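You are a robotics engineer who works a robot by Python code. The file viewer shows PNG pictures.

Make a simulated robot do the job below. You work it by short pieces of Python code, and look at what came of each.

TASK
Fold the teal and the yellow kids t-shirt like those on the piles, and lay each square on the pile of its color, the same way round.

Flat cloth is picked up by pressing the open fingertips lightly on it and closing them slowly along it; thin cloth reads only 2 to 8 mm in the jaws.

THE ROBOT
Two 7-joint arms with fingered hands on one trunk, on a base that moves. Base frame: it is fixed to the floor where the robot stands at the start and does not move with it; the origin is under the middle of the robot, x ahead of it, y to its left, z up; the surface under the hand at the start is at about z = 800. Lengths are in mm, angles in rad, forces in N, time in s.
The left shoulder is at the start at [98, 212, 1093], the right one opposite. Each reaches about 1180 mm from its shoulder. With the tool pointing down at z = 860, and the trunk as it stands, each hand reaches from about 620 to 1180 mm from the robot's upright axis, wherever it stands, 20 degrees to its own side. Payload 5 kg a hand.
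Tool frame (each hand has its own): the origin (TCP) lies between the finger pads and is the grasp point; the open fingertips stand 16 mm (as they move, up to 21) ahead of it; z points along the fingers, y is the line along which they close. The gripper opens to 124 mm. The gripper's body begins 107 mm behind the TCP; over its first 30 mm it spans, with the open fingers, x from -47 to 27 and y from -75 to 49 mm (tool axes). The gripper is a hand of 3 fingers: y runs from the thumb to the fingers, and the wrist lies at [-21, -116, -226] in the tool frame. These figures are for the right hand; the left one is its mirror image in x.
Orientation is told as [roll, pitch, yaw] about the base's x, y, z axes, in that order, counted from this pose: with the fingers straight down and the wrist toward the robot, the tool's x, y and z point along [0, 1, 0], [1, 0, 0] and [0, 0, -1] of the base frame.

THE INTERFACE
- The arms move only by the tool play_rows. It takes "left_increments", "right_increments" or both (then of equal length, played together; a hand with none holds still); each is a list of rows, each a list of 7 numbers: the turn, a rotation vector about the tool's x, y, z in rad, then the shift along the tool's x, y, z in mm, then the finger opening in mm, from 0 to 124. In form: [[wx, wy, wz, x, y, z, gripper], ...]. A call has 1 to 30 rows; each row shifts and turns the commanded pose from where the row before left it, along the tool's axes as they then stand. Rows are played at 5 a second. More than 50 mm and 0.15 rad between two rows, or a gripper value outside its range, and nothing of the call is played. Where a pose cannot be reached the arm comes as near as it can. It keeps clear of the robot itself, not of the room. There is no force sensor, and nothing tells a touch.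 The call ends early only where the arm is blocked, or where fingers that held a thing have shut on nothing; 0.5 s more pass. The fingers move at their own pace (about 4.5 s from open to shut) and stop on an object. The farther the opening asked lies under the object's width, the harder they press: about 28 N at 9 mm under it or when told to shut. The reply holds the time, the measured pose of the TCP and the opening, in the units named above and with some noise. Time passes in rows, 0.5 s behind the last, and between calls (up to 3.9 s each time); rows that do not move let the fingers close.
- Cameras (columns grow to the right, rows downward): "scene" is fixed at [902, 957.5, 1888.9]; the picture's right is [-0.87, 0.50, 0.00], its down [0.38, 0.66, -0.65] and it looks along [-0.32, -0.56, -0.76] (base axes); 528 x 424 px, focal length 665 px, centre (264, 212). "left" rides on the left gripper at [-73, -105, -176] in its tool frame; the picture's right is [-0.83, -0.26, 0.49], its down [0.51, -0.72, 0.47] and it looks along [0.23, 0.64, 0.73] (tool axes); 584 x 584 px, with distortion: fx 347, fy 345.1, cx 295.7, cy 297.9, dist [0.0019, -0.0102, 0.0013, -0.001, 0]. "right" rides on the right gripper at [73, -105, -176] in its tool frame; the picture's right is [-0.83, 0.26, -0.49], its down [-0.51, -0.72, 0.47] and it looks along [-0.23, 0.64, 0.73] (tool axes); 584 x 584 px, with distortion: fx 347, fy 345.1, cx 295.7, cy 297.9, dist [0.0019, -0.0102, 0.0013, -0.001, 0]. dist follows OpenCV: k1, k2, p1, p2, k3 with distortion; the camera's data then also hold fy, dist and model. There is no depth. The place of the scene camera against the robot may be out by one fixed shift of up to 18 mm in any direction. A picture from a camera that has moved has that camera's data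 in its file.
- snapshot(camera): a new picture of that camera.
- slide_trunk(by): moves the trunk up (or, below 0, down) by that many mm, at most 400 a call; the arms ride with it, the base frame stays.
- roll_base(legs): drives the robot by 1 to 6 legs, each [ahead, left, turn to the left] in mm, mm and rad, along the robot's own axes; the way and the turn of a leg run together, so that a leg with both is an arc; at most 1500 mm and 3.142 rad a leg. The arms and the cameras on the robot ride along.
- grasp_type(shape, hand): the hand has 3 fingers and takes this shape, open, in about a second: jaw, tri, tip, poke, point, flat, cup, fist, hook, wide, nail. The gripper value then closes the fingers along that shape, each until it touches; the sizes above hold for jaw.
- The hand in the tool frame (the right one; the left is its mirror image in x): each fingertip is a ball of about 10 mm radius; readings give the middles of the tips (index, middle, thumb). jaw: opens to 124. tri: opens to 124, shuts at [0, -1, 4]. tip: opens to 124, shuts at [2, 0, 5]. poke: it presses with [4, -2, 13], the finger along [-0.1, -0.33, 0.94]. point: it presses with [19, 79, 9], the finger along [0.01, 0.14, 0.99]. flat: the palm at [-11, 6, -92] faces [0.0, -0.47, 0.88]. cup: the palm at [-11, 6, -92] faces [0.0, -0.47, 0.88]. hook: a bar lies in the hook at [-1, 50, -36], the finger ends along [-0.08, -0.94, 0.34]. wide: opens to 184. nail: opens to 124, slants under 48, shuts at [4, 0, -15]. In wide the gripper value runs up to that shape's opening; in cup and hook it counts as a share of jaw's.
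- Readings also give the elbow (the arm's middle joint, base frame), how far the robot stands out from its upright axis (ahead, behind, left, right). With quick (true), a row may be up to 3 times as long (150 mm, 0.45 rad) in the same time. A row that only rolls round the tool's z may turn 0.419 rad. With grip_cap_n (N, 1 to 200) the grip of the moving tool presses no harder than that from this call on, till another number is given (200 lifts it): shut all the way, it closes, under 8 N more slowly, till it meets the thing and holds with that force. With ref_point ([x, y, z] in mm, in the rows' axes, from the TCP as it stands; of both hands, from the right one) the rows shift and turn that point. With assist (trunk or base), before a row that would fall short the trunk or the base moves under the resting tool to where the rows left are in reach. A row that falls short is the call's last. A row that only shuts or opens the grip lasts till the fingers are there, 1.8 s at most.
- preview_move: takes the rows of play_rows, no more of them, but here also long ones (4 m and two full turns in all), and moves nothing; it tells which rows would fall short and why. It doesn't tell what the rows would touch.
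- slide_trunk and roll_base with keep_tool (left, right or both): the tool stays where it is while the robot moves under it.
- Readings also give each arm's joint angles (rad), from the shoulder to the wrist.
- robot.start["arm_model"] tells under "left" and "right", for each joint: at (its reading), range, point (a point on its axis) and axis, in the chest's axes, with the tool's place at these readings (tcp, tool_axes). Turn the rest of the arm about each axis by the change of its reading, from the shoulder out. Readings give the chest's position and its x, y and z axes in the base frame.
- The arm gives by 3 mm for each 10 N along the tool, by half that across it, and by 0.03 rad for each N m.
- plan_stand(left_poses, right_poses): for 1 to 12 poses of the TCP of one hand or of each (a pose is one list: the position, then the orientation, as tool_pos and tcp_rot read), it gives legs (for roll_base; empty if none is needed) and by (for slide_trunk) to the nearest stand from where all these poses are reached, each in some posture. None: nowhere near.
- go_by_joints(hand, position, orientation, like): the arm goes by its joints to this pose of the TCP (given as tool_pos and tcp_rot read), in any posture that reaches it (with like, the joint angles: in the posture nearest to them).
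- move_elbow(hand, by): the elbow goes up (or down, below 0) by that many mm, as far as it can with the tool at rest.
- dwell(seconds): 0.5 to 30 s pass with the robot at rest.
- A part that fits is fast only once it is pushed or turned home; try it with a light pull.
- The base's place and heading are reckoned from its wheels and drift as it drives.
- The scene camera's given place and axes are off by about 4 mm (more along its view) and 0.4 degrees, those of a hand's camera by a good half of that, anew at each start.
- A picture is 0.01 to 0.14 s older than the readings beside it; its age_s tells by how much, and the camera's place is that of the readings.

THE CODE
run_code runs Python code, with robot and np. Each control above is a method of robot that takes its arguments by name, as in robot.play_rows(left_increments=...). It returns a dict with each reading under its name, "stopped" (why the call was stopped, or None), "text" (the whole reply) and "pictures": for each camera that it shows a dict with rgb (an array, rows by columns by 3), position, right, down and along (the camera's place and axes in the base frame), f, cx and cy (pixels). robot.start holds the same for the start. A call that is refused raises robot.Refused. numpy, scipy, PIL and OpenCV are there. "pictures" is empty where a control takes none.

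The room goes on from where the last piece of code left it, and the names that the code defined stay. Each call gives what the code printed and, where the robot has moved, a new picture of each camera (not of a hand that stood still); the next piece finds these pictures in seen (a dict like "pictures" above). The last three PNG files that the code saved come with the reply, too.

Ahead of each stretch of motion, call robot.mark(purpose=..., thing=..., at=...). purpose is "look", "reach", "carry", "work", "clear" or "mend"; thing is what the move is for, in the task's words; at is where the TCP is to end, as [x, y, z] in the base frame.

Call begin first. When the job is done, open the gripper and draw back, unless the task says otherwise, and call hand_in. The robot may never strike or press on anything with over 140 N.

Request:
begin()

```text
The code runs in /workdir/runs/start0.
clock: 0.0
left_tool_pos: [440.4, 612.6, 1021.5]
left_tcp_rot: [-0.002, -0.007, 0.0]
left_finger_gap: 123.6
left_shape: jaw
left_fingertips: [[-8.7, 71.0, 3.9], [15.8, 70.8, 5.6], [0.3, -71.6, 1.6]]
left_joint angles: [0.229, 1.087, 1.215, 2.147, 1.435, -1.791, 0.12]
left_elbow: [35.0, 650.9, 910.0]
right_tool_pos: [686.8, 94.3, 1119.8]
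right_tcp_rot: [-0.002, -0.007, 0.002]
right_finger_gap: 123.6
right_shape: jaw
right_fingertips: [[9.0, 71.4, 4.4], [-15.6, 71.4, 5.2], [0.0, -71.8, 2.2]]
right_joint angles: [2.525, 0.38, -1.386, 1.868, 1.299, -1.714, 1.436]
right_elbow: [528.1, -357.0, 1246.0]
trunk travel left (down, up): [-282.0, 282.0]
robot x, y, heading: [1.2, 3.0, 0.004]
stands out: [780.0, 300.0, 740.0, 430.0]
chest position: [81.3, -0.0, 1104.2]
chest axes: [[0.8106, -0.0001, -0.5856], [0.0001, 1.0, 0.0], [0.5856, 0.0, 0.8106]]
at 0 s; pictures: scene, right, left
```

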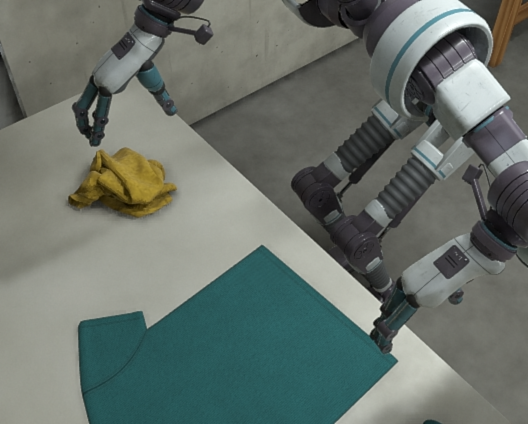

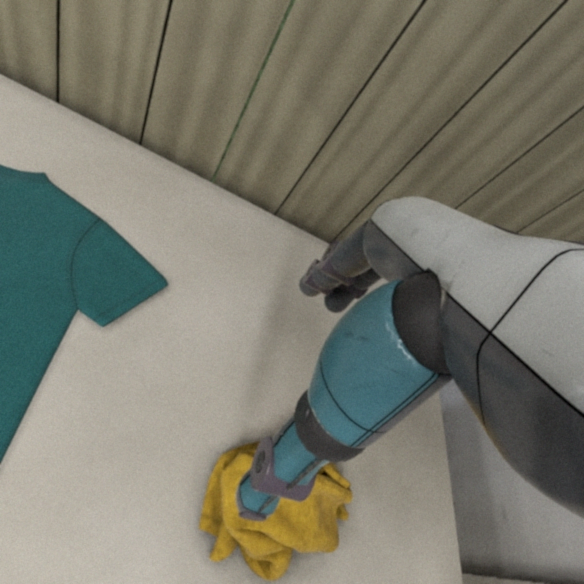

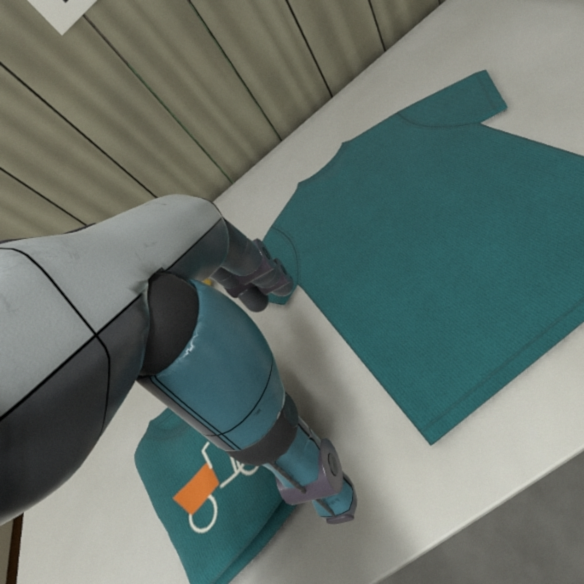

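```python
import cv2, json
from PIL import Image
print(robot.start.keys())
for k,v in robot.start['pictures'].items():
    print(k,{a:(b if a!='rgb' else b.shape) for a,b in v.items()})
print(robot.start['arm_model'])
print(robot.start['text'])
print([m for m in dir(robot) if not m.startswith('_')])
```

```text
dict_keys(['stopped', 'text', 'clock', 'left_tool_pos', 'left_tcp_rot', 'left_finger_gap', 'left_shape', 'left_fingertips', 'left_joint angles', 'left_elbow', 'right_tool_pos', 'right_tcp_rot', 'right_finger_gap', 'right_shape', 'right_fingertips', 'right_joint angles', 'right_elbow', 'trunk travel left (down, up)', 'robot x, y, heading', 'stands out', 'chest position', 'chest axes', 'pictures', 'arm_model'])
scene {'position': array([ 902. ,  957.5, 1888.9]), 'right': array([-0.8676,  0.4972,  0.    ]), 'down': array([ 0.3782,  0.66  , -0.6491]), 'along': array([-0.3227, -0.5631, -0.7607]), 'f': 664.8, 'cx': 264.0, 'cy': 212.0, 'age_s': 0.024, 'rgb': (424, 528, 3)}
right {'position': array([ 580.7,  166.2, 1294.1]), 'right': array([ 0.2601, -0.8296,  0.494 ]), 'down': array([-0.7168, -0.5087, -0.477 ]), 'along': array([ 0.647 , -0.2301, -0.727 ]), 'f': 347.0, 'cx': 295.7, 'cy': 297.9, 'fy': 345.1, 'dist': array([ 0.0019, -0.0102,  0.0013, -0.001 ,  0.    ]), 'model': 'radial', 'age_s': 0.047, 'rgb': (584, 584, 3)}
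left {'position': array([ 334.1,  538.8, 1196. ]), 'right': array([-0.258 , -0.8308, -0.4932]), 'down': array([-0.7186,  0.5062, -0.4768]), 'along': array([ 0.6459,  0.2314, -0.7276]), 'f': 347.0, 'cx': 295.7, 'cy': 297.9, 'fy': 345.1, 'dist': array([ 0.0019, -0.0102,  0.0013, -0.001 ,  0.    ]), 'model': 'radial', 'age_s': 0.032, 'rgb': (584, 584, 3)}
{'left': {'at': [0.22811, 1.08751, 1.21492, 2.14658, 1.43536, -1.79123, 0.1213], 'range': [[-1.15192, 2.96706], [-0.40143, 2.56563], [-2.56563, 2.56563], [0.03491, 2.51327], [-2.86234, 2.86234], [-2.00713, 2.00713], [-3.00197, 3.00197]], 'point': [[20.0, 127.9, 0.0], [20.0, 211.7, 0.0], [35.1, 338.8, -65.0], [75.7, 651.0, -184.7], [91.7, 669.7, -41.0], [112.8, 634.6, 256.5], [165.4, 634.5, 240.6]], 'axis': [[0.0, -1.0, 0.0], [0.9741, 0.0, 0.2261], [-0.1051, -0.8854, 0.4527], [0.9828, -0.1619, -0.0885], [-0.07, 0.1167, -0.9907], [-0.0365, -0.9928, -0.1144], [-0.9574, 0.002, 0.2887]], 'slides': [False, False, False, False, False, False, False], 'tcp': [339.4, 612.7, 143.0], 'tool_axes': [[0.0016, 1.0, -0.0015], [0.8067, -0.0004, 0.5909], [0.5909, -0.0022, -0.8067]]}, 'right': {'at': [2.52497, 0.38118, -1.38562, 1.86733, 1.29852, -1.71304, 1.43676], 'range': [[-1.15192, 2.96706], [-0.40143, 2.56563], [-2.56563, 2.56563], [0.03491, 2.51327], [-2.86234, 2.86234], [-2.00713, 2.00713], [-3.00197, 3.00197]], 'point': [[20.0, -128.0, 0.0], [20.0, -211.7, 0.0], [97.0, -265.1, 108.7], [279.0, -356.9, 376.8], [284.2, -221.5, 430.5], [254.7, 73.2, 480.3], [307.4, 73.2, 464.4]], 'axis': [[0.0, -1.0, 0.0], [0.8158, 0.0, -0.5783], [0.5368, -0.372, 0.7573], [-0.8415, -0.1709, 0.5126], [-0.0983, 0.9813, 0.1658], [0.2854, -0.1318, 0.9493], [0.9577, 0.0, -0.2879]], 'slides': [False, False, False, False, False, False, False], 'tcp': [481.5, 94.5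, 366.9], 'tool_axes': [[-0.0006, 1.0, -0.0018], [0.8063, 0.0015, 0.5916], [0.5916, -0.0011, -0.8063]]}}
clock: 0.0
left_tool_pos: [440.4, 612.6, 1021.5]
left_tcp_rot: [-0.002, -0.007, 0.0]
left_finger_gap: 123.6
left_shape: jaw
left_fingertips: [[-8.7, 71.0, 3.9], [15.8, 70.8, 5.6], [0.3, -71.6, 1.6]]
left_joint angles: [0.229, 1.087, 1.215, 2.147, 1.435, -1.791, 0.12]
left_elbow: [35.0, 650.9, 910.0]
right_tool_pos: [686.8, 94.3, 1119.8]
right_tcp_rot: [-0.002, -0.007, 0.002]
right_finger_gap: 123.6
right_shape: jaw
right_fingertips: [[9.0, 71.4, 4.4], [-15.6, 71.4, 5.2], [0.0, -71.8, 2.2]]
right_joint angles: [2.525, 0.38, -1.386, 1.868, 1.299, -1.714, 1.436]
right_elbow: [528.1, -357.0, 1246.0]
trunk travel left (down, up): [-282.0, 282.0]
robot x, y, heading: [1.2, 3.0, 0.004]
stands out: [780.0, 300.0, 740.0, 430.0]
chest position: [81.3, -0.0, 1104.2]
chest axes: [[0.8106, -0.0001, -0.5856], [0.0001, 1.0, 0.0], [0.5856, 0.0, 0.8106]]
['Refused', 'start']
at 0 s; pictures: none, as the robot has not moved
```

```python
import cv2
from PIL import Image
def proj(cam,P):
    P=np.asarray(P,float); d=P-cam['position']
    x=d@cam['right']; y=d@cam['down']; z=d@cam['along']
    xn=x/z; yn=y/z
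    fy=cam.get('fy',cam['f'])
    if 'dist' in cam:
        k1,k2,p1,p2,k3=cam['dist']; r2=xn*xn+yn*yn
        s=1+k1*r2+k2*r2*r2+k3*r2**3
        xn,yn=xn*s+2*p1*xn*yn+p2*(r2+2*xn*xn), yn*s+p1*(r2+2*yn*yn)+2*p2*xn*yn
    u=cam['f']*xn+cam['cx']; v=fy*yn+cam['cy']
    bad=(z<=1)|((x*x+y*y)>2.5*z*z)
    return np.stack([np.where(bad,-1e4,u),np.where(bad,-1e4,v)],-1)
def ray(cam,u,v):
    fy=cam.get('fy',cam['f'])
    if 'dist' in cam:
        K=np.array([[cam['f'],0,cam['cx']],[0,fy,cam['cy']],[0,0,1]])
        xn,yn=cv2.undistortPoints(np.array([[[u,v]]],float),K,np.array(cam['dist']))[0,0]
    else:
        xn=(u-cam['cx'])/cam['f']; yn=(v-cam['cy'])/fy
    d=cam['along']+xn*cam['right']+yn*cam['down']
    return d/np.linalg.norm(d)
def bp(cam,u,v,z=800):
    d=ray(cam,u,v); t=(z-cam['position'][2])/d[2]
    return cam['position']+t*d
def tri(obs):
    A=np.zeros((3,3)); b=np.zeros(3)
    for cam,u,v in obs:
        d=ray(cam,u,v); M=np.eye(3)-np.outer(d,d); A+=M; b+=M@cam['position']
    P=np.linalg.solve(A,b)
    return P,[float(np.linalg.norm(np.cross(P-c['position'],ray(c,u,v)))) for c,u,v in obs]
def ortho(cam,xr=(250,1250),yr=(-400,1200),z=800,s=1.0,grid=True,step=100):
    # picture: up = +x, left = +y
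    xs=np.arange(xr[1],xr[0],-1/s); ys=np.arange(yr[1],yr[0],-1/s)
    X,Y=np.meshgrid(xs,ys,indexing='ij')
    uv=proj(cam,np.stack([X,Y,np.full_like(X,z)],-1)).astype(np.float32)
    im=cv2.remap(np.ascontiguousarray(cam['rgb']),uv[...,0],uv[...,1],cv2.INTER_CUBIC)
    if grid:
        ov=im.copy()
        for x in range(int(np.ceil(xr[0]/step)*step),int(xr[1])+1,step):
            r=int(round((xr[1]-x)*s)); cv2.line(ov,(0,r),(im.shape[1],r),(255,0,0),1)
        for y in range(int(np.ceil(yr[0]/step)*step),int(yr[1])+1,step):
            c=int(round((yr[1]-y)*s)); cv2.line(ov,(c,0),(c,im.shape[0]),(255,0,0),1)
        im=cv2.addWeighted(ov,0.3,im,0.7,0)
        for x in range(int(np.ceil(xr[0]/step)*step),int(xr[1])+1,step):
            r=int(round((xr[1]-x)*s)); cv2.putText(im,str(x),(2,r-2),0,0.4,(255,60,60),1)
        for y in range(int(np.ceil(yr[0]/step)*step),int(yr[1])+1,step):
            c=int(round((yr[1]-y)*s)); cv2.putText(im,str(y),(c+2,12),0,0.4,(255,60,60),1)
    return im
def save(im,n): Image.fromarray(im).save(n)
P0=robot.start['pictures']
for k in P0: save(ortho(P0[k],xr=(200,1400),yr=(-400,1300),s=0.7),f'o_{k}.png')
```

```text
at 0 s; pictures: o_scene.png, o_right.png, o_left.png
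```

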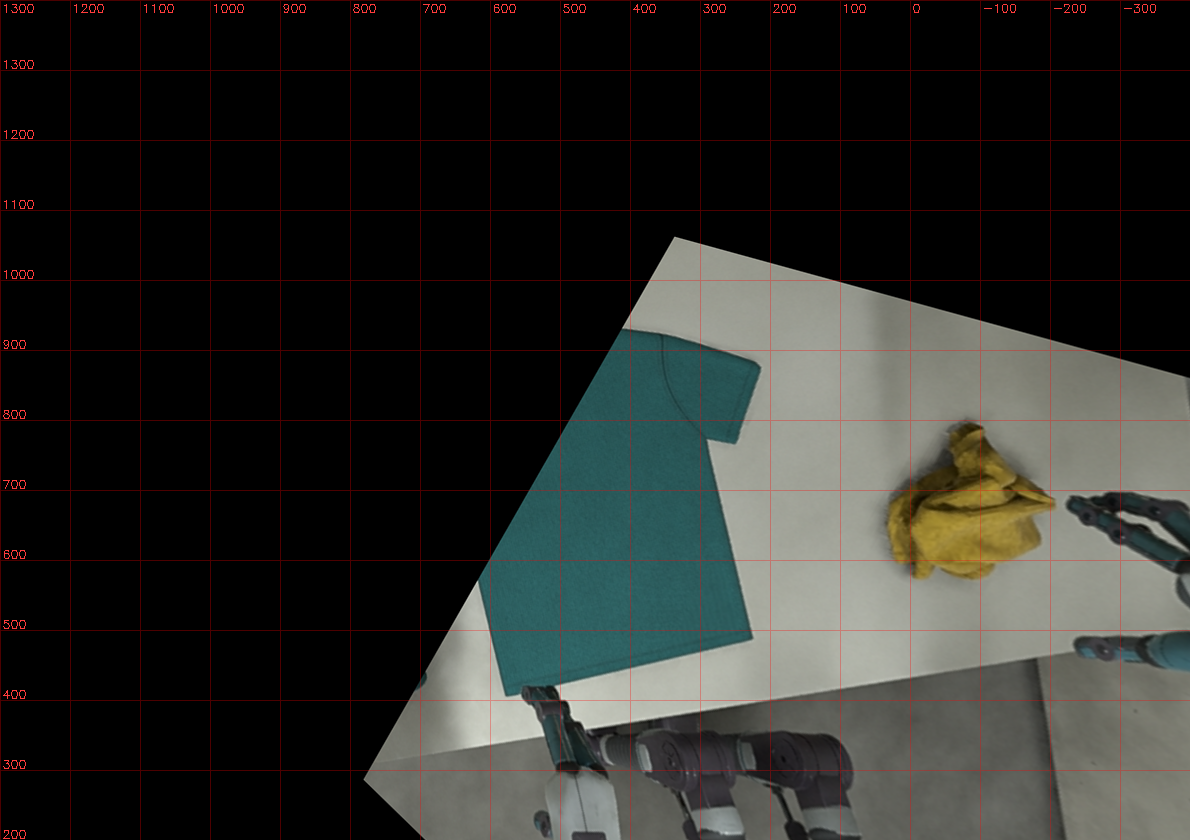

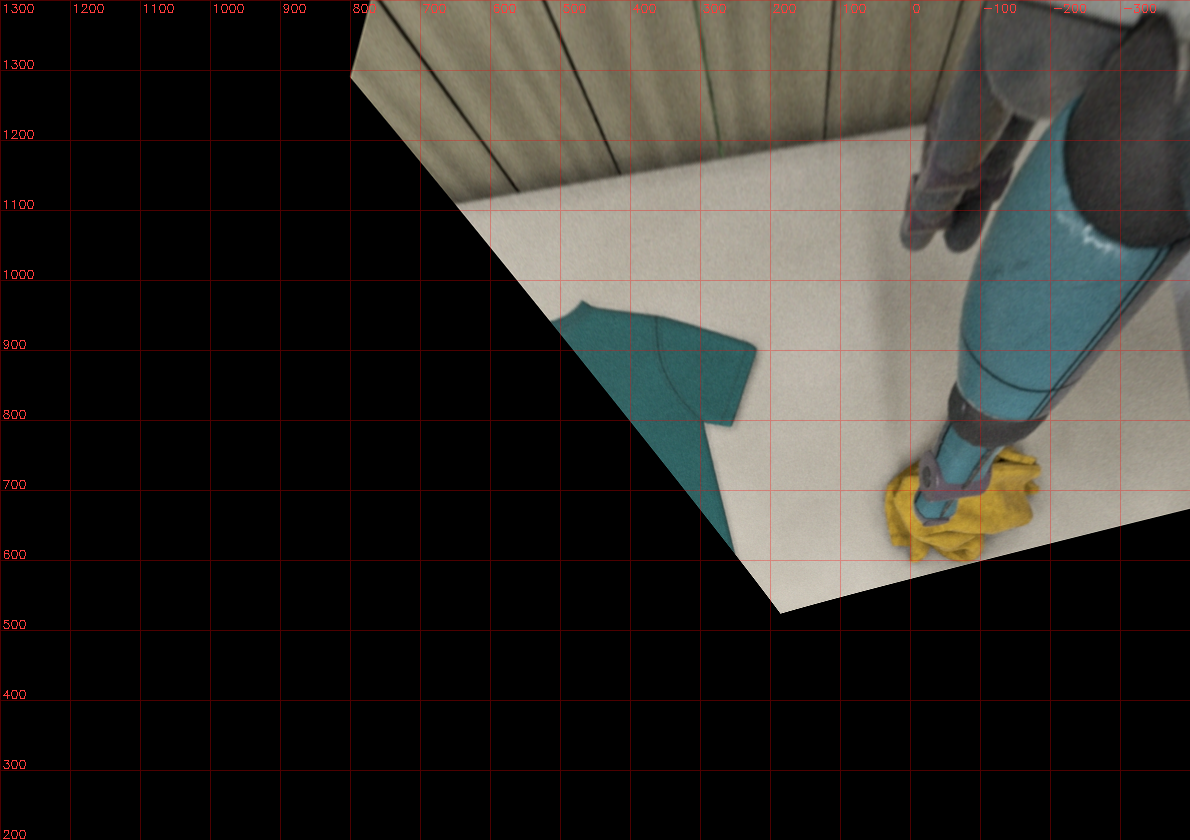

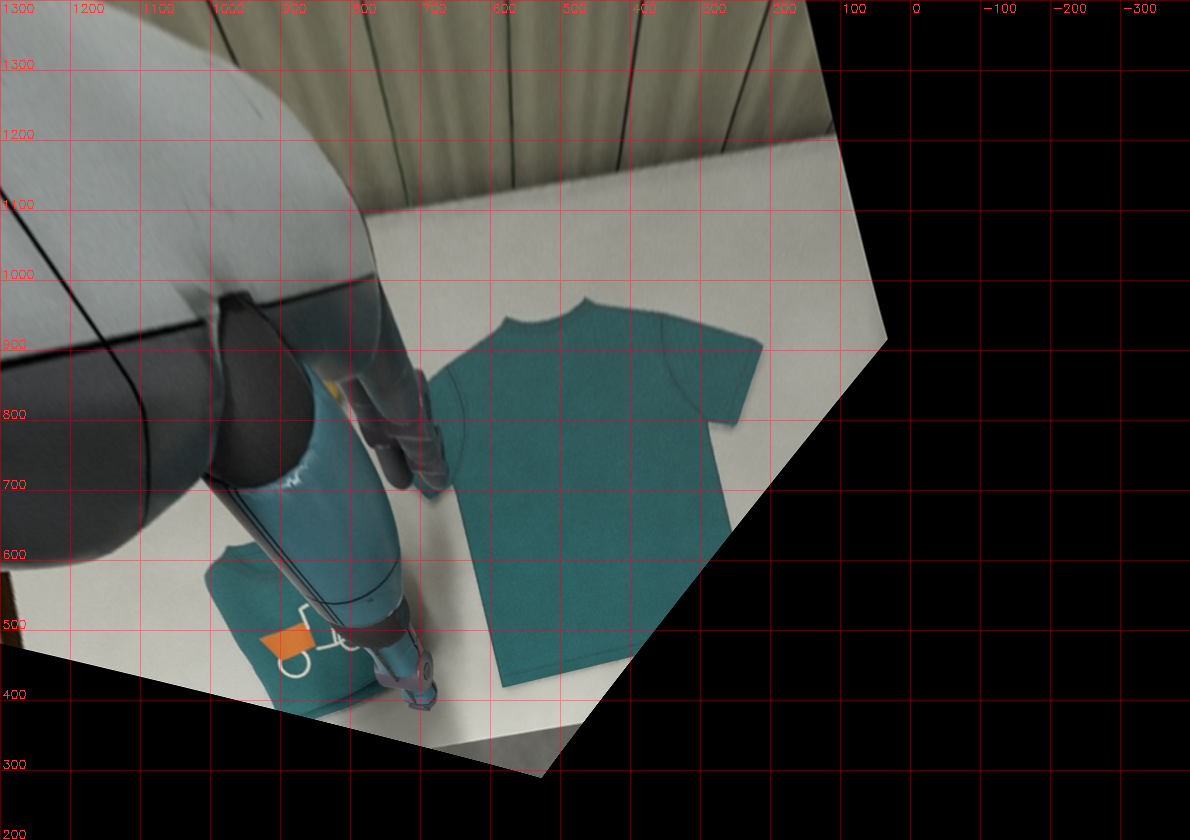

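```python
L,Rr,S=P0['left'],P0['right'],P0['scene']
for a,b,c in [((487,70),(168,284),(79,322)),((508,110),(103,326),(142,311)),((481,123),(78,310),(146,329))]:
    P,e=tri([(L,*a),(Rr,*b)]); print(P.round(1),np.round(e,1), bp(S,*c,z=P[2]).round(1))
print(tri([(L,343,143),(Rr,45,173)]))
def crop(cam,u0,v0,u1,v1,s=3):
    return cv2.resize(np.ascontiguousarray(cam['rgb'][v0:v1,u0:u1]),None,fx=s,fy=s,interpolation=cv2.INTER_CUBIC)
save(crop(S,50,120,200,240,7),'a.png')
save(crop(L,110,384,330,584,4),'b.png')
save(crop(Rr,180,420,380,584,5),'c.png')
```

```text
[895.5 216.7 807.3] [2.9 2.9] [878.7 219.6 807.3]
[788.7 253.7 801.8] [2.9 2.9] [766.1 252.4 801.8]
[793.1 291.9 803.9] [1.5 1.5] [775.3 293.8 803.9]
(array([967.61024144, 464.73336818, 803.03657747]), [0.8647592842970533, 0.8647592842968965])
at 0 s; pictures: a.png, b.png, c.png
```

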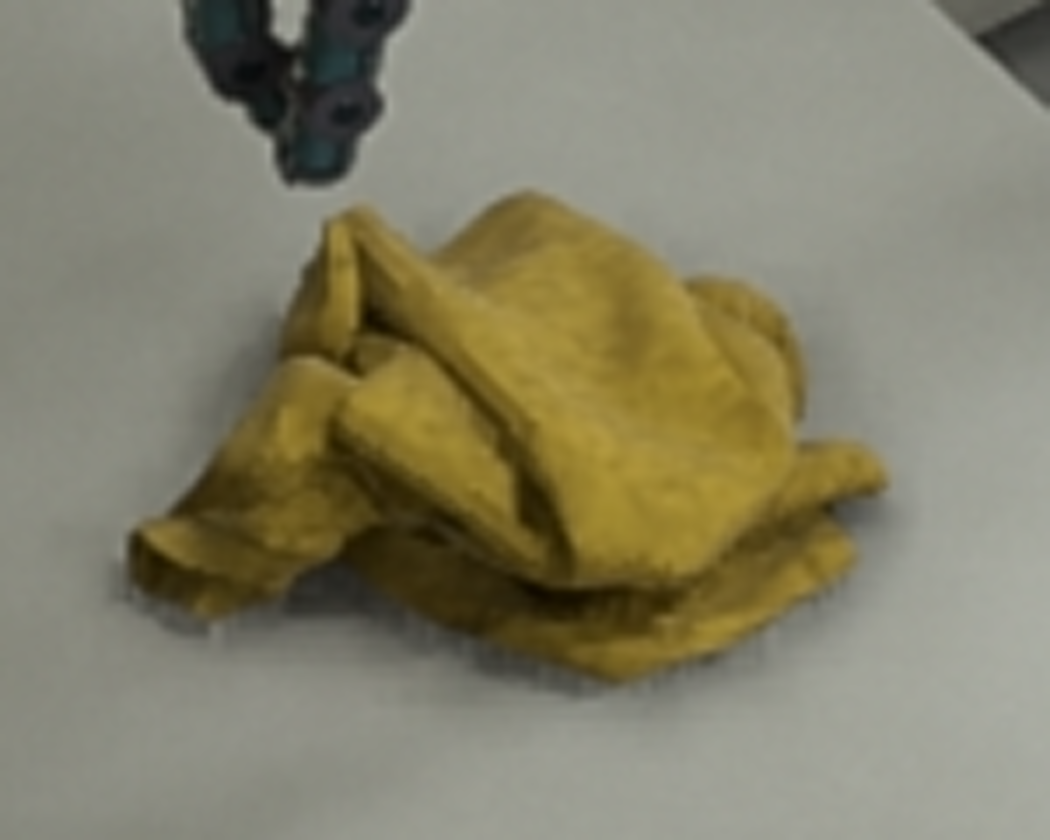

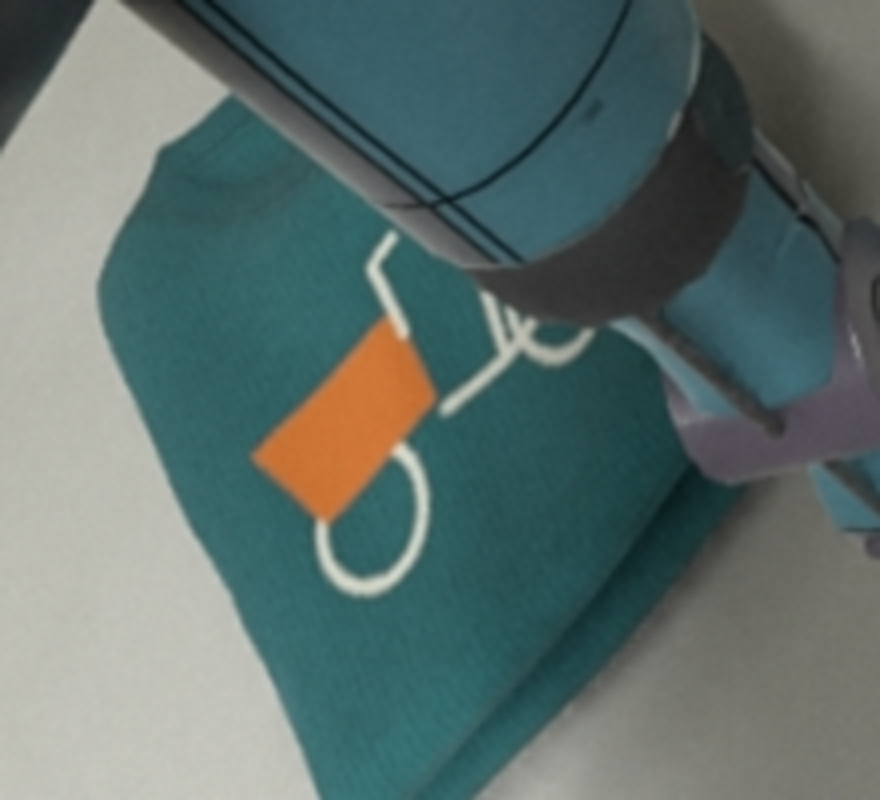

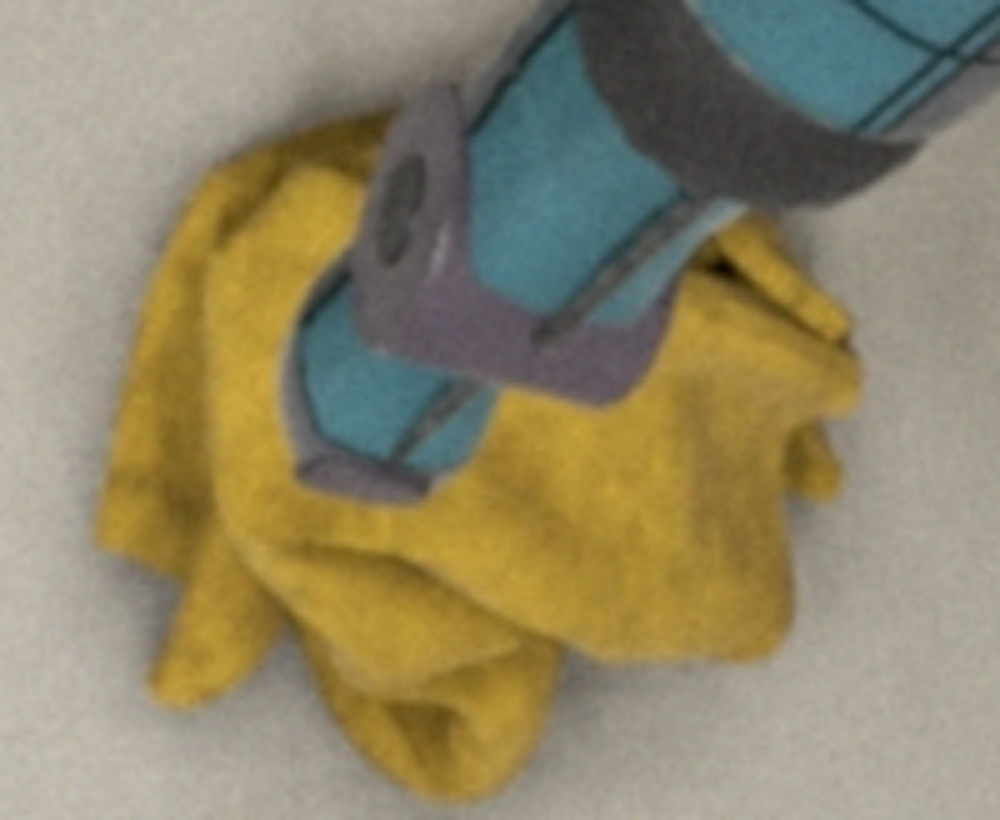

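```python
from scipy.spatial.transform import Rotation as Rot, Slerp
R0=np.array([[0,1,0],[1,0,0],[0,0,-1.]]).T
def Rof(rpy): return Rot.from_euler('xyz',rpy).as_matrix()@R0
def rpyof(R): return Rot.from_matrix(R@R0.T).as_euler('xyz')
ST={'r':robot.start}
CMD={}
GAP={'left':124.,'right':124.}
def upd(r):
    ST['r']=r; return r
def meas(h):
    r=ST['r']; return np.array(r[h+'_tool_pos'],float),Rof(r[h+'_tcp_rot'])
def sync(*hs):
    for h in (hs or ('left','right')): CMD[h]=meas(h)
sync()
def rows_from(poses,start):
    p,R=start; rows=[]
    for (q,Q,g) in poses:
        w=Rot.from_matrix(R.T@Q).as_rotvec(); d=R.T@(q-p)
        rows.append([*map(float,w),*map(float,d),float(np.clip(g,0,184))]); p,R=q,Q
    return rows
def seg(a,b,n,g0,g1=None):
    g1=g0 if g1 is None else g1
    sl=Slerp([0,1],Rot.from_matrix([a[1],b[1]]))
    return [(a[0]+(b[0]-a[0])*t,sl(t).as_matrix(),g0+(g1-g0)*t) for t in np.arange(1,n+1)/n]
def nrows(a,b,v=40,w=0.13):
    return int(max(1,np.ceil(np.linalg.norm(b[0]-a[0])/v),np.ceil(np.linalg.norm(Rot.from_matrix(a[1].T@b[1]).as_rotvec())/w)))
def show(r):
    print('t',r['clock'],'stopped',r['stopped'],'base',r['robot x, y, heading'],'chest',r['chest position'])
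    for h in('left','right'):
        print(h,r[h+'_tool_pos'],r[h+'_tcp_rot'],'gap',r[h+'_finger_gap'],'q',r[h+'_joint angles'],'el',r[h+'_elbow'])
# arm model
AM=robot.start['arm_model']
def fk_chest(h,q):
    m=AM[h]; R=np.eye(3); t=np.zeros(3); pts=[];axs=[]
    for i in range(7):
        a=np.array(m['axis'][i]); a=a/np.linalg.norm(a); p=np.array(m['point'][i])
        pts.append(R@p+t); axs.append(R@a)
        Ri=Rot.from_rotvec(a*(q[i]-m['at'][i])).as_matrix()
        t=R@(p-Ri@p)+t; R=R@Ri
    return R@np.array(m['tcp'])+t, R@np.array(m['tool_axes']).T, np.array(pts), np.array(axs)
def chest(r=None):
    r=r or ST['r']; return np.array(r['chest position']),np.array(r['chest axes']).T
def fk(h,q,ch=None):
    c,C=ch or chest(); p,R,pts,axs=fk_chest(h,q)
    return C@p+c,C@R,pts@C.T+c,axs@C.T
for h in('left','right'):
    p,R,pts,_=fk(h,ST['r'][h+'_joint angles']); print(p.round(),rpyof(R).round(3)); print(pts.round())
a=CMD['left']; b=(np.array([520,800,1150.]),Rof([0,0,0.8]))
print(robot.preview_move(left_increments=rows_from(seg(a,b,nrows(a,b),124),a))['text'])
```

```text
[ 440.  613. 1022.] [-0.001 -0.008 -0.001]
[[  98.  128. 1092.]
 [  98.  212. 1092.]
 [  72.  339. 1031.]
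 [  35.  651.  910.]
 [ 132.  670. 1017.]
 [ 323.  635. 1246.]
 [ 356.  634. 1202.]]
[ 686.   95. 1119.] [-0.003 -0.007  0.003]
[[  97. -128. 1092.]
 [  97. -212. 1092.]
 [ 224. -265. 1136.]
 [ 528. -356. 1246.]
 [ 564. -221. 1287.]
 [ 568.   74. 1344.]
 [ 602.   74. 1300.]]
every row is in reach
left fingertips at the last pose, as now bent (base frame): [[576.0, 845.0, 1146.0], [558.0, 862.0, 1145.0], [470.0, 749.0, 1148.0]]
at 0 s; pictures: scene
```

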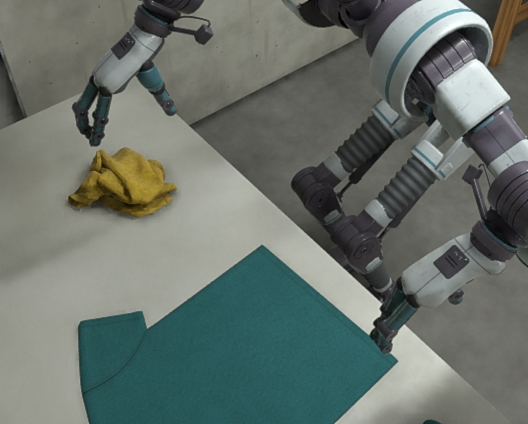

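```python
CAMT={}
for h in('left','right'):
    p,R=np.array(robot.start[h+'_tool_pos']),Rof(robot.start[h+'_tcp_rot']); c=P0[h]
    CAMT[h]={'position':R.T@(c['position']-p),**{k:R.T@c[k] for k in('right','down','along')}}
def simcam(h,p,R):
    c=dict(P0[h]); t=CAMT[h]
    c['position']=p+R@t['position']
    for k in('right','down','along'): c[k]=R@t[k]
    return c
mask=np.full((584,584,3),200,np.uint8)
cv2.fillPoly(mask,[np.array([(0,240),(175,195),(215,200),(295,275),(285,300),(260,310),(290,395),(345,460),(358,515),(325,522),(140,378),(100,440),(0,525)])],(60,60,60))
MASK={'left':mask,'right':mask[:,::-1].copy()}
ims=[]
for p,rpy in [((520,800,1150),(0,0,0.8)),((480,760,1180),(0,0,1.1)),((520,820,1180),(0,-0.2,0.9))]:
    c=simcam('left',np.array(p,float),Rof(rpy)); c['rgb']=MASK['left']
    im=ortho(c,xr=(200,1300),yr=(200,1500),s=0.35,step=200)
    for (x,y) in[(500,860),(830,900)]: cv2.circle(im,(int((1500-y)*.35),int((1300-x)*.35)),int(160*.35),(0,200,0),2)
    ims.append(im)
save(np.hstack(ims),'a.png')
for uv in[(500,65),(190,125),(360,40),(380,295),(330,255)]: print(uv,bp(S,*uv,z=0).round())
```

```text
(500, 65) [-1284.  -672.     0.]
(190, 125) [  132. -1013.     0.]
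(360, 40) [ -837. -1152.     0.]
(380, 295) [-56.  73.   0.]
(330, 255) [  -3. -151.   -0.]
at 0 s; pictures: a.png
```

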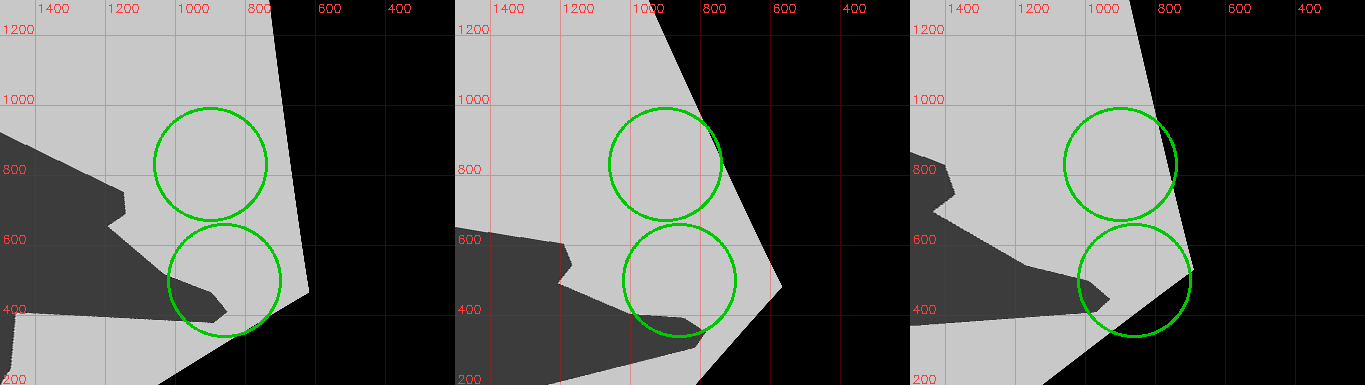

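```python
def play(left=None,right=None,**kw):
    # left/right: lists of absolute (p,R,gap) poses
    n=max(len(left or []),len(right or []))
    out=None
    P={'left':left,'right':right}
    for h in P:
        if P[h]: P[h]=list(P[h])+[P[h][-1]]*(n-len(P[h]))
    for i in range(0,n,30):
        a={}
        for h in P:
            if P[h]: a[h+'_increments']=rows_from(P[h][i:i+30],CMD[h])
        out=upd(robot.play_rows(**a,**kw))
        for h in P:
            if P[h]:
                l=P[h][i:i+30][-1]; CMD[h]=(l[0].copy(),l[1].copy()); GAP[h]=l[2]
        if out['stopped']:
            print('STOPPED',out['text']); sync(*[h for h in P if P[h]]); break
    return out
def prev(left=None,right=None):
    a={}
    if left: a['left_increments']=rows_from(left,CMD['left'])
    if right: a['right_increments']=rows_from(right,CMD['right'])
    return robot.preview_move(**a)['text']
a=CMD['left']; b=(np.array([440,800,1170.]),Rof([0,0,0.9]))
pl=seg(a,b,nrows(a,b),124,70)
print(prev(left=pl))
robot.mark(purpose='look',thing='the piles of t-shirts',at=[440,800,1170])
r=play(left=pl); show(r); print(r['text'])
```

```text
every row is in reach
left fingertips at the last pose, as now bent (base frame): [[491.0, 850.0, 1166.0], [472.0, 866.0, 1165.0], [395.0, 744.0, 1168.0]]
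t 1.9 stopped None base [1.2, 3.0, 0.004] chest [81.4, -0.1, 1104.2]
left [440.0, 799.5, 1169.7] [0.0, 0.005, 0.902] gap 72.5 q [0.234, 1.393, 1.318, 1.747, 0.984, -2.007, 0.548] el [86.9, 689.1, 1042.0]
right [686.9, 94.2, 1119.6] [-0.002, -0.007, 0.002] gap 123.6 q [2.525, 0.38, -1.386, 1.868, 1.299, -1.712, 1.436] el [528.1, -357.0, 1246.0]
clock: 1.9
left_tool_pos: [440.0, 799.5, 1169.7]
left_tcp_rot: [0.0, 0.005, 0.902]
left_finger_gap: 72.5
left_shape: jaw
left_fingertips: [[-7.8, 45.0, 5.3], [14.3, 47.6, 5.3], [0.0, -46.4, 2.6]]
left_joint angles: [0.234, 1.393, 1.318, 1.747, 0.984, -2.007, 0.548]
left_elbow: [86.9, 689.1, 1042.0]
right_tool_pos: [686.9, 94.2, 1119.6]
right_tcp_rot: [-0.002, -0.007, 0.002]
right_finger_gap: 123.6
right_shape: jaw
right_fingertips: [[9.0, 71.4, 4.4], [-15.6, 71.4, 5.2], [0.0, -71.8, 2.2]]
right_joint angles: [2.525, 0.38, -1.386, 1.868, 1.299, -1.712, 1.436]
right_elbow: [528.1, -357.0, 1246.0]
left joints allow a turn about the tool's z of: [1.571, -0.175]
trunk travel left (down, up): [-282.0, 282.0]
robot x, y, heading: [1.2, 3.0, 0.004]
stands out: [780.0, 300.0, 880.0, 430.0]
chest position: [81.4, -0.1, 1104.2]
chest axes: [[0.8105, 0.0, -0.5857], [0.0001, 1.0, 0.0001], [0.5857, -0.0001, 0.8105]]
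at 2 s; pictures: scene, left
```

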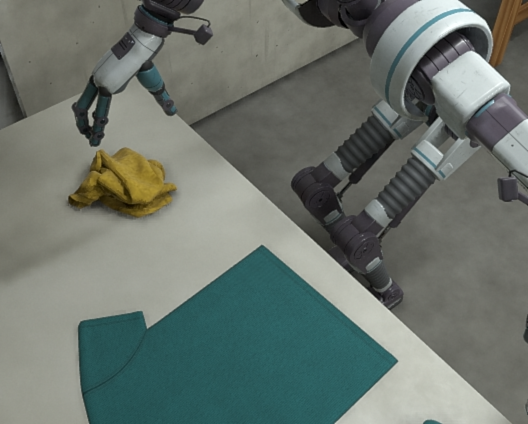

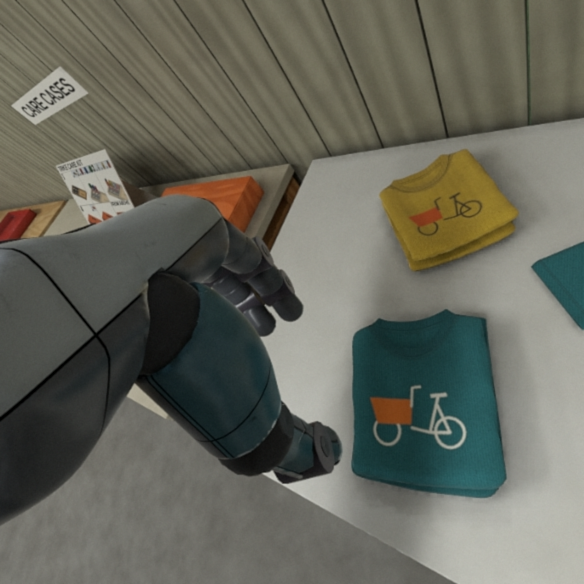

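```python
def snap(c,n=1):
    cs=[robot.snapshot(camera=c)['pictures'][c] for _ in range(n)]
    o=dict(cs[-1]); o['rgb']=np.mean([k['rgb'] for k in cs],0).round().astype(np.uint8)
    for k in('position','right','down','along'): o[k]=np.mean([x[k] for x in cs],0)
    return o
L1=snap('left',6)
# orange box corners
for a,b in [((173,498),(370,397)),((192,515),(377,421)),((219,483),(411,425)),((207,464),(411,399))]:
    print(tri([(P0['left'],*a),(L1,*b)]))
save(crop(L1,340,290,530,510,5),'a.png'); save(crop(L1,365,135,535,285,6),'b.png')
save(ortho(L1,xr=(300,1100),yr=(650,1300),z=830,s=1.4,step=50),'c.png')
```

```text
(array([470.98865972, 887.08747717, 842.5203198 ]), [0.08565164367716915, 0.08565164367711449])
(array([445.28352764, 864.60759479, 836.14653202]), [0.16796031609471646, 0.16796031609486803])
(array([463.17670899, 818.29597066, 840.04543126]), [0.6000952539256378, 0.6000952539257327])
(array([493.99097541, 834.98949851, 836.38369394]), [1.4964150779155116, 1.4964150779154695])
at 2 s; pictures: a.png, b.png, c.png
```

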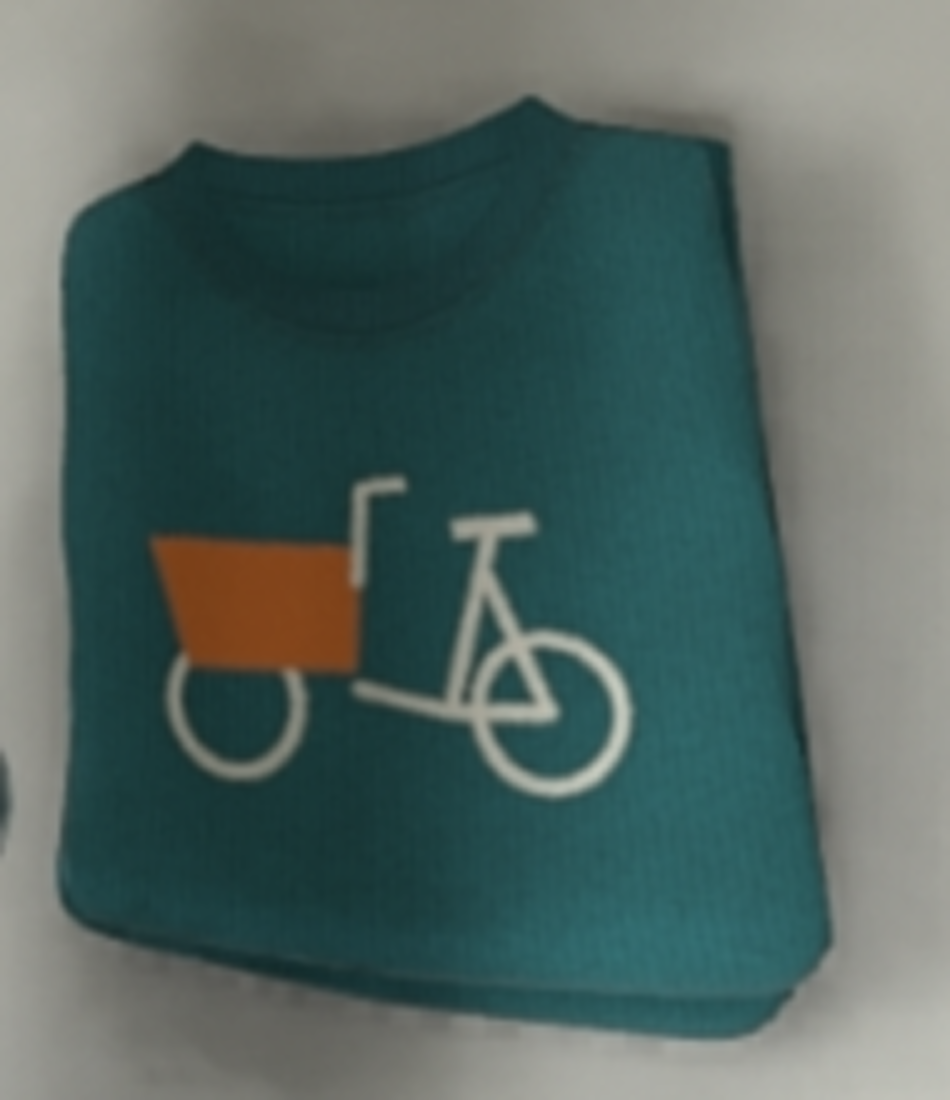

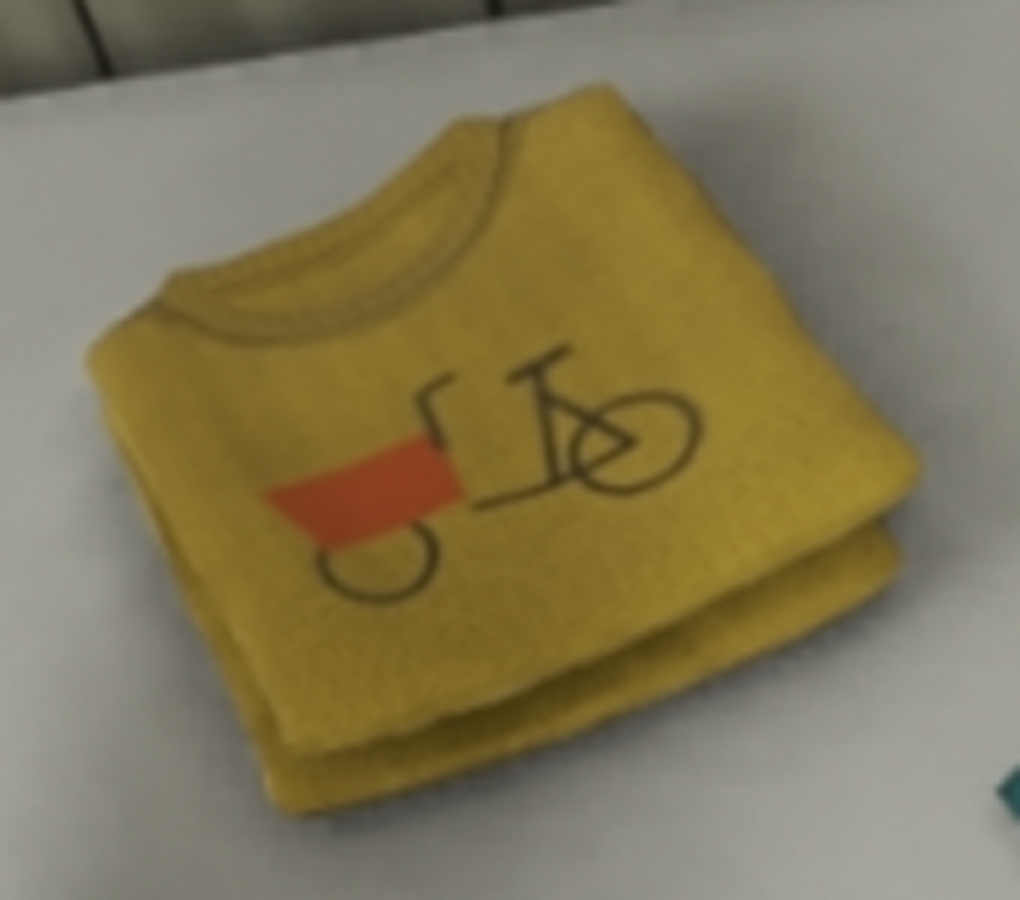

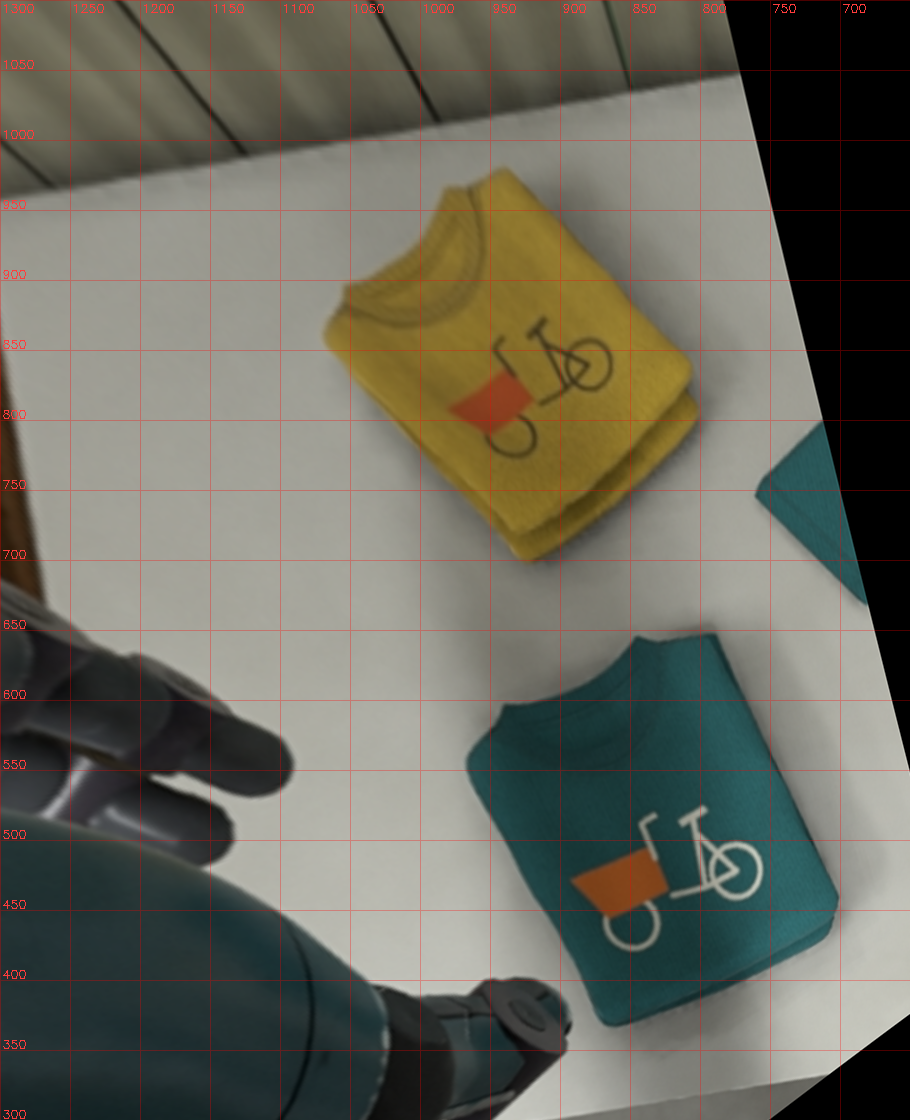

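```python
S1=snap('scene',6)
L0=P0['left']
def b2(c,u,v,z): return bp(c,u,v,z)[:2].round(1)
for n,uv in dict(hemL=(431,445),colL=(298,183),colR=(343,143),slTopR=(487,69),slBotR=(508,111),pitR=(481,123),pitL=(298,285),slBotL=(283,305)).items(): print(n,b2(L0,*uv,802))
for n,uv in dict(hemL=(398,361),hemR=(262.5,245),slTopR=(79,322),slBotR=(142,311),pitR=(146,329)).items(): print('S',n,b2(S1,*uv,802))
print('slTopL',b2(L1,531,266,802))
for n,uv in dict(tl=(340+68/5,290+220/5),colL=(340+197/5,290+142/5),colR=(340+530/5,290+96/5),tr=(340+708/5,290+145/5),br=(340+825/5,290+985/5),bl=(340+60/5,290+915/5)).items(): print('T',n,b2(L1,*uv,834))
for n,uv in dict(tl=(365+86/6,135+355/6),colL=(365+172/6,135+272/6),colR=(365+462/6,135+118/6),tr=(365+610/6,135+85/6),br=(365+922/6,135+475/6),bl=(365+290/6,135+755/6)).items(): print('Y',n,b2(L1,*uv,834))
print('table near',b2(S1,190,126,800),b2(S1,510,423,800),b2(L1,290,487,800),b2(L1,455,583,800))
print('table far',b2(L1,313,160,800),b2(L1,583,118,800),b2(P0['right'],0,75,800),b2(P0['right'],330,243,800))
print('right end',b2(S1,0,129,800),b2(S1,80,95,800),b2(P0['right'],441,400,800),b2(P0['right'],461,580,800))
LO={h:np.array(AM[h]['range'])[:,0] for h in AM}; HI={h:np.array(AM[h]['range'])[:,1] for h in AM}
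def ik(h,p,R,q0,ch=None,it=80,null=0.05):
    q=np.array(q0,float); lo,hi=LO[h],HI[h]; mid=(lo+hi)/2; half=(hi-lo)/2
    for k in range(it):
        pp,RR,pts,axs=fk(h,q,ch)
        e=np.r_[(p-pp)/300,Rot.from_matrix(R@RR.T).as_rotvec()]
        if np.linalg.norm(e)<2e-3 and k>=min(10,it//4): break
        J=np.vstack([np.cross(axs,pp-pts).T/300,axs.T])
        Ji=J.T@np.linalg.inv(J@J.T+1e-3*np.eye(6))
        g=-((q-mid)/half)**3
        dq=Ji@e+(np.eye(7)-Ji@J)@g*null*4
        dq*=min(1,0.3/np.abs(dq).max())
        q=np.clip(q+dq,lo,hi)
    pp,RR,pts,axs=fk(h,q,ch)
    return q,np.linalg.norm(p-pp)+300*np.linalg.norm(Rot.from_matrix(R@RR.T).as_rotvec()),pts
save(ortho(L0,xr=(350,1050),yr=(150,850),z=802,s=1.4,step=50),'a.png')
```

```text
hemL [418.  581.8]
colL [942.8 578.1]
colR [967.9 464.2]
slTopR [901.5 210.3]
slBotR [783.2 254.4]
pitR [793.5 290.2]
pitL [704.9 653.2]
slBotL [684.9 687.9]
S hemL [406.9 579.7]
S hemR [488.1 229. ]
S slTopR [878.6 216. ]
S slBotR [766.1 252.6]
S pitR [775.1 292.6]
slTopL [763.4 765.8]
T tl [554.2 965.8]
T colL [595.4 936.1]
T colR [643.5 843.5]
T tr [643.5 792.2]
T br [450.1 698.7]
T bl [366.1 865.5]
Y tl [ 853.4 1064.7]
Y colL [ 891.4 1049.8]
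Y colR [961.1 976.6]
Y tr [974.6 934.4]
Y br [833.4 803.4]
Y bl [714.9 928.5]
table near [ 459.4 -175. ] [312.1 766.4] [289.4 958.7] [326.2 712.2]
table far [ 982.7 1350. ] [1081.6  777.6] [1105.8  647.1] [1226.3  -23.5]
right end [ 861.3 -393. ] [ 650.8 -418.4] [ 987.5 -378.1] [ 683.6 -420. ]
at 2 s; pictures: a.png
```

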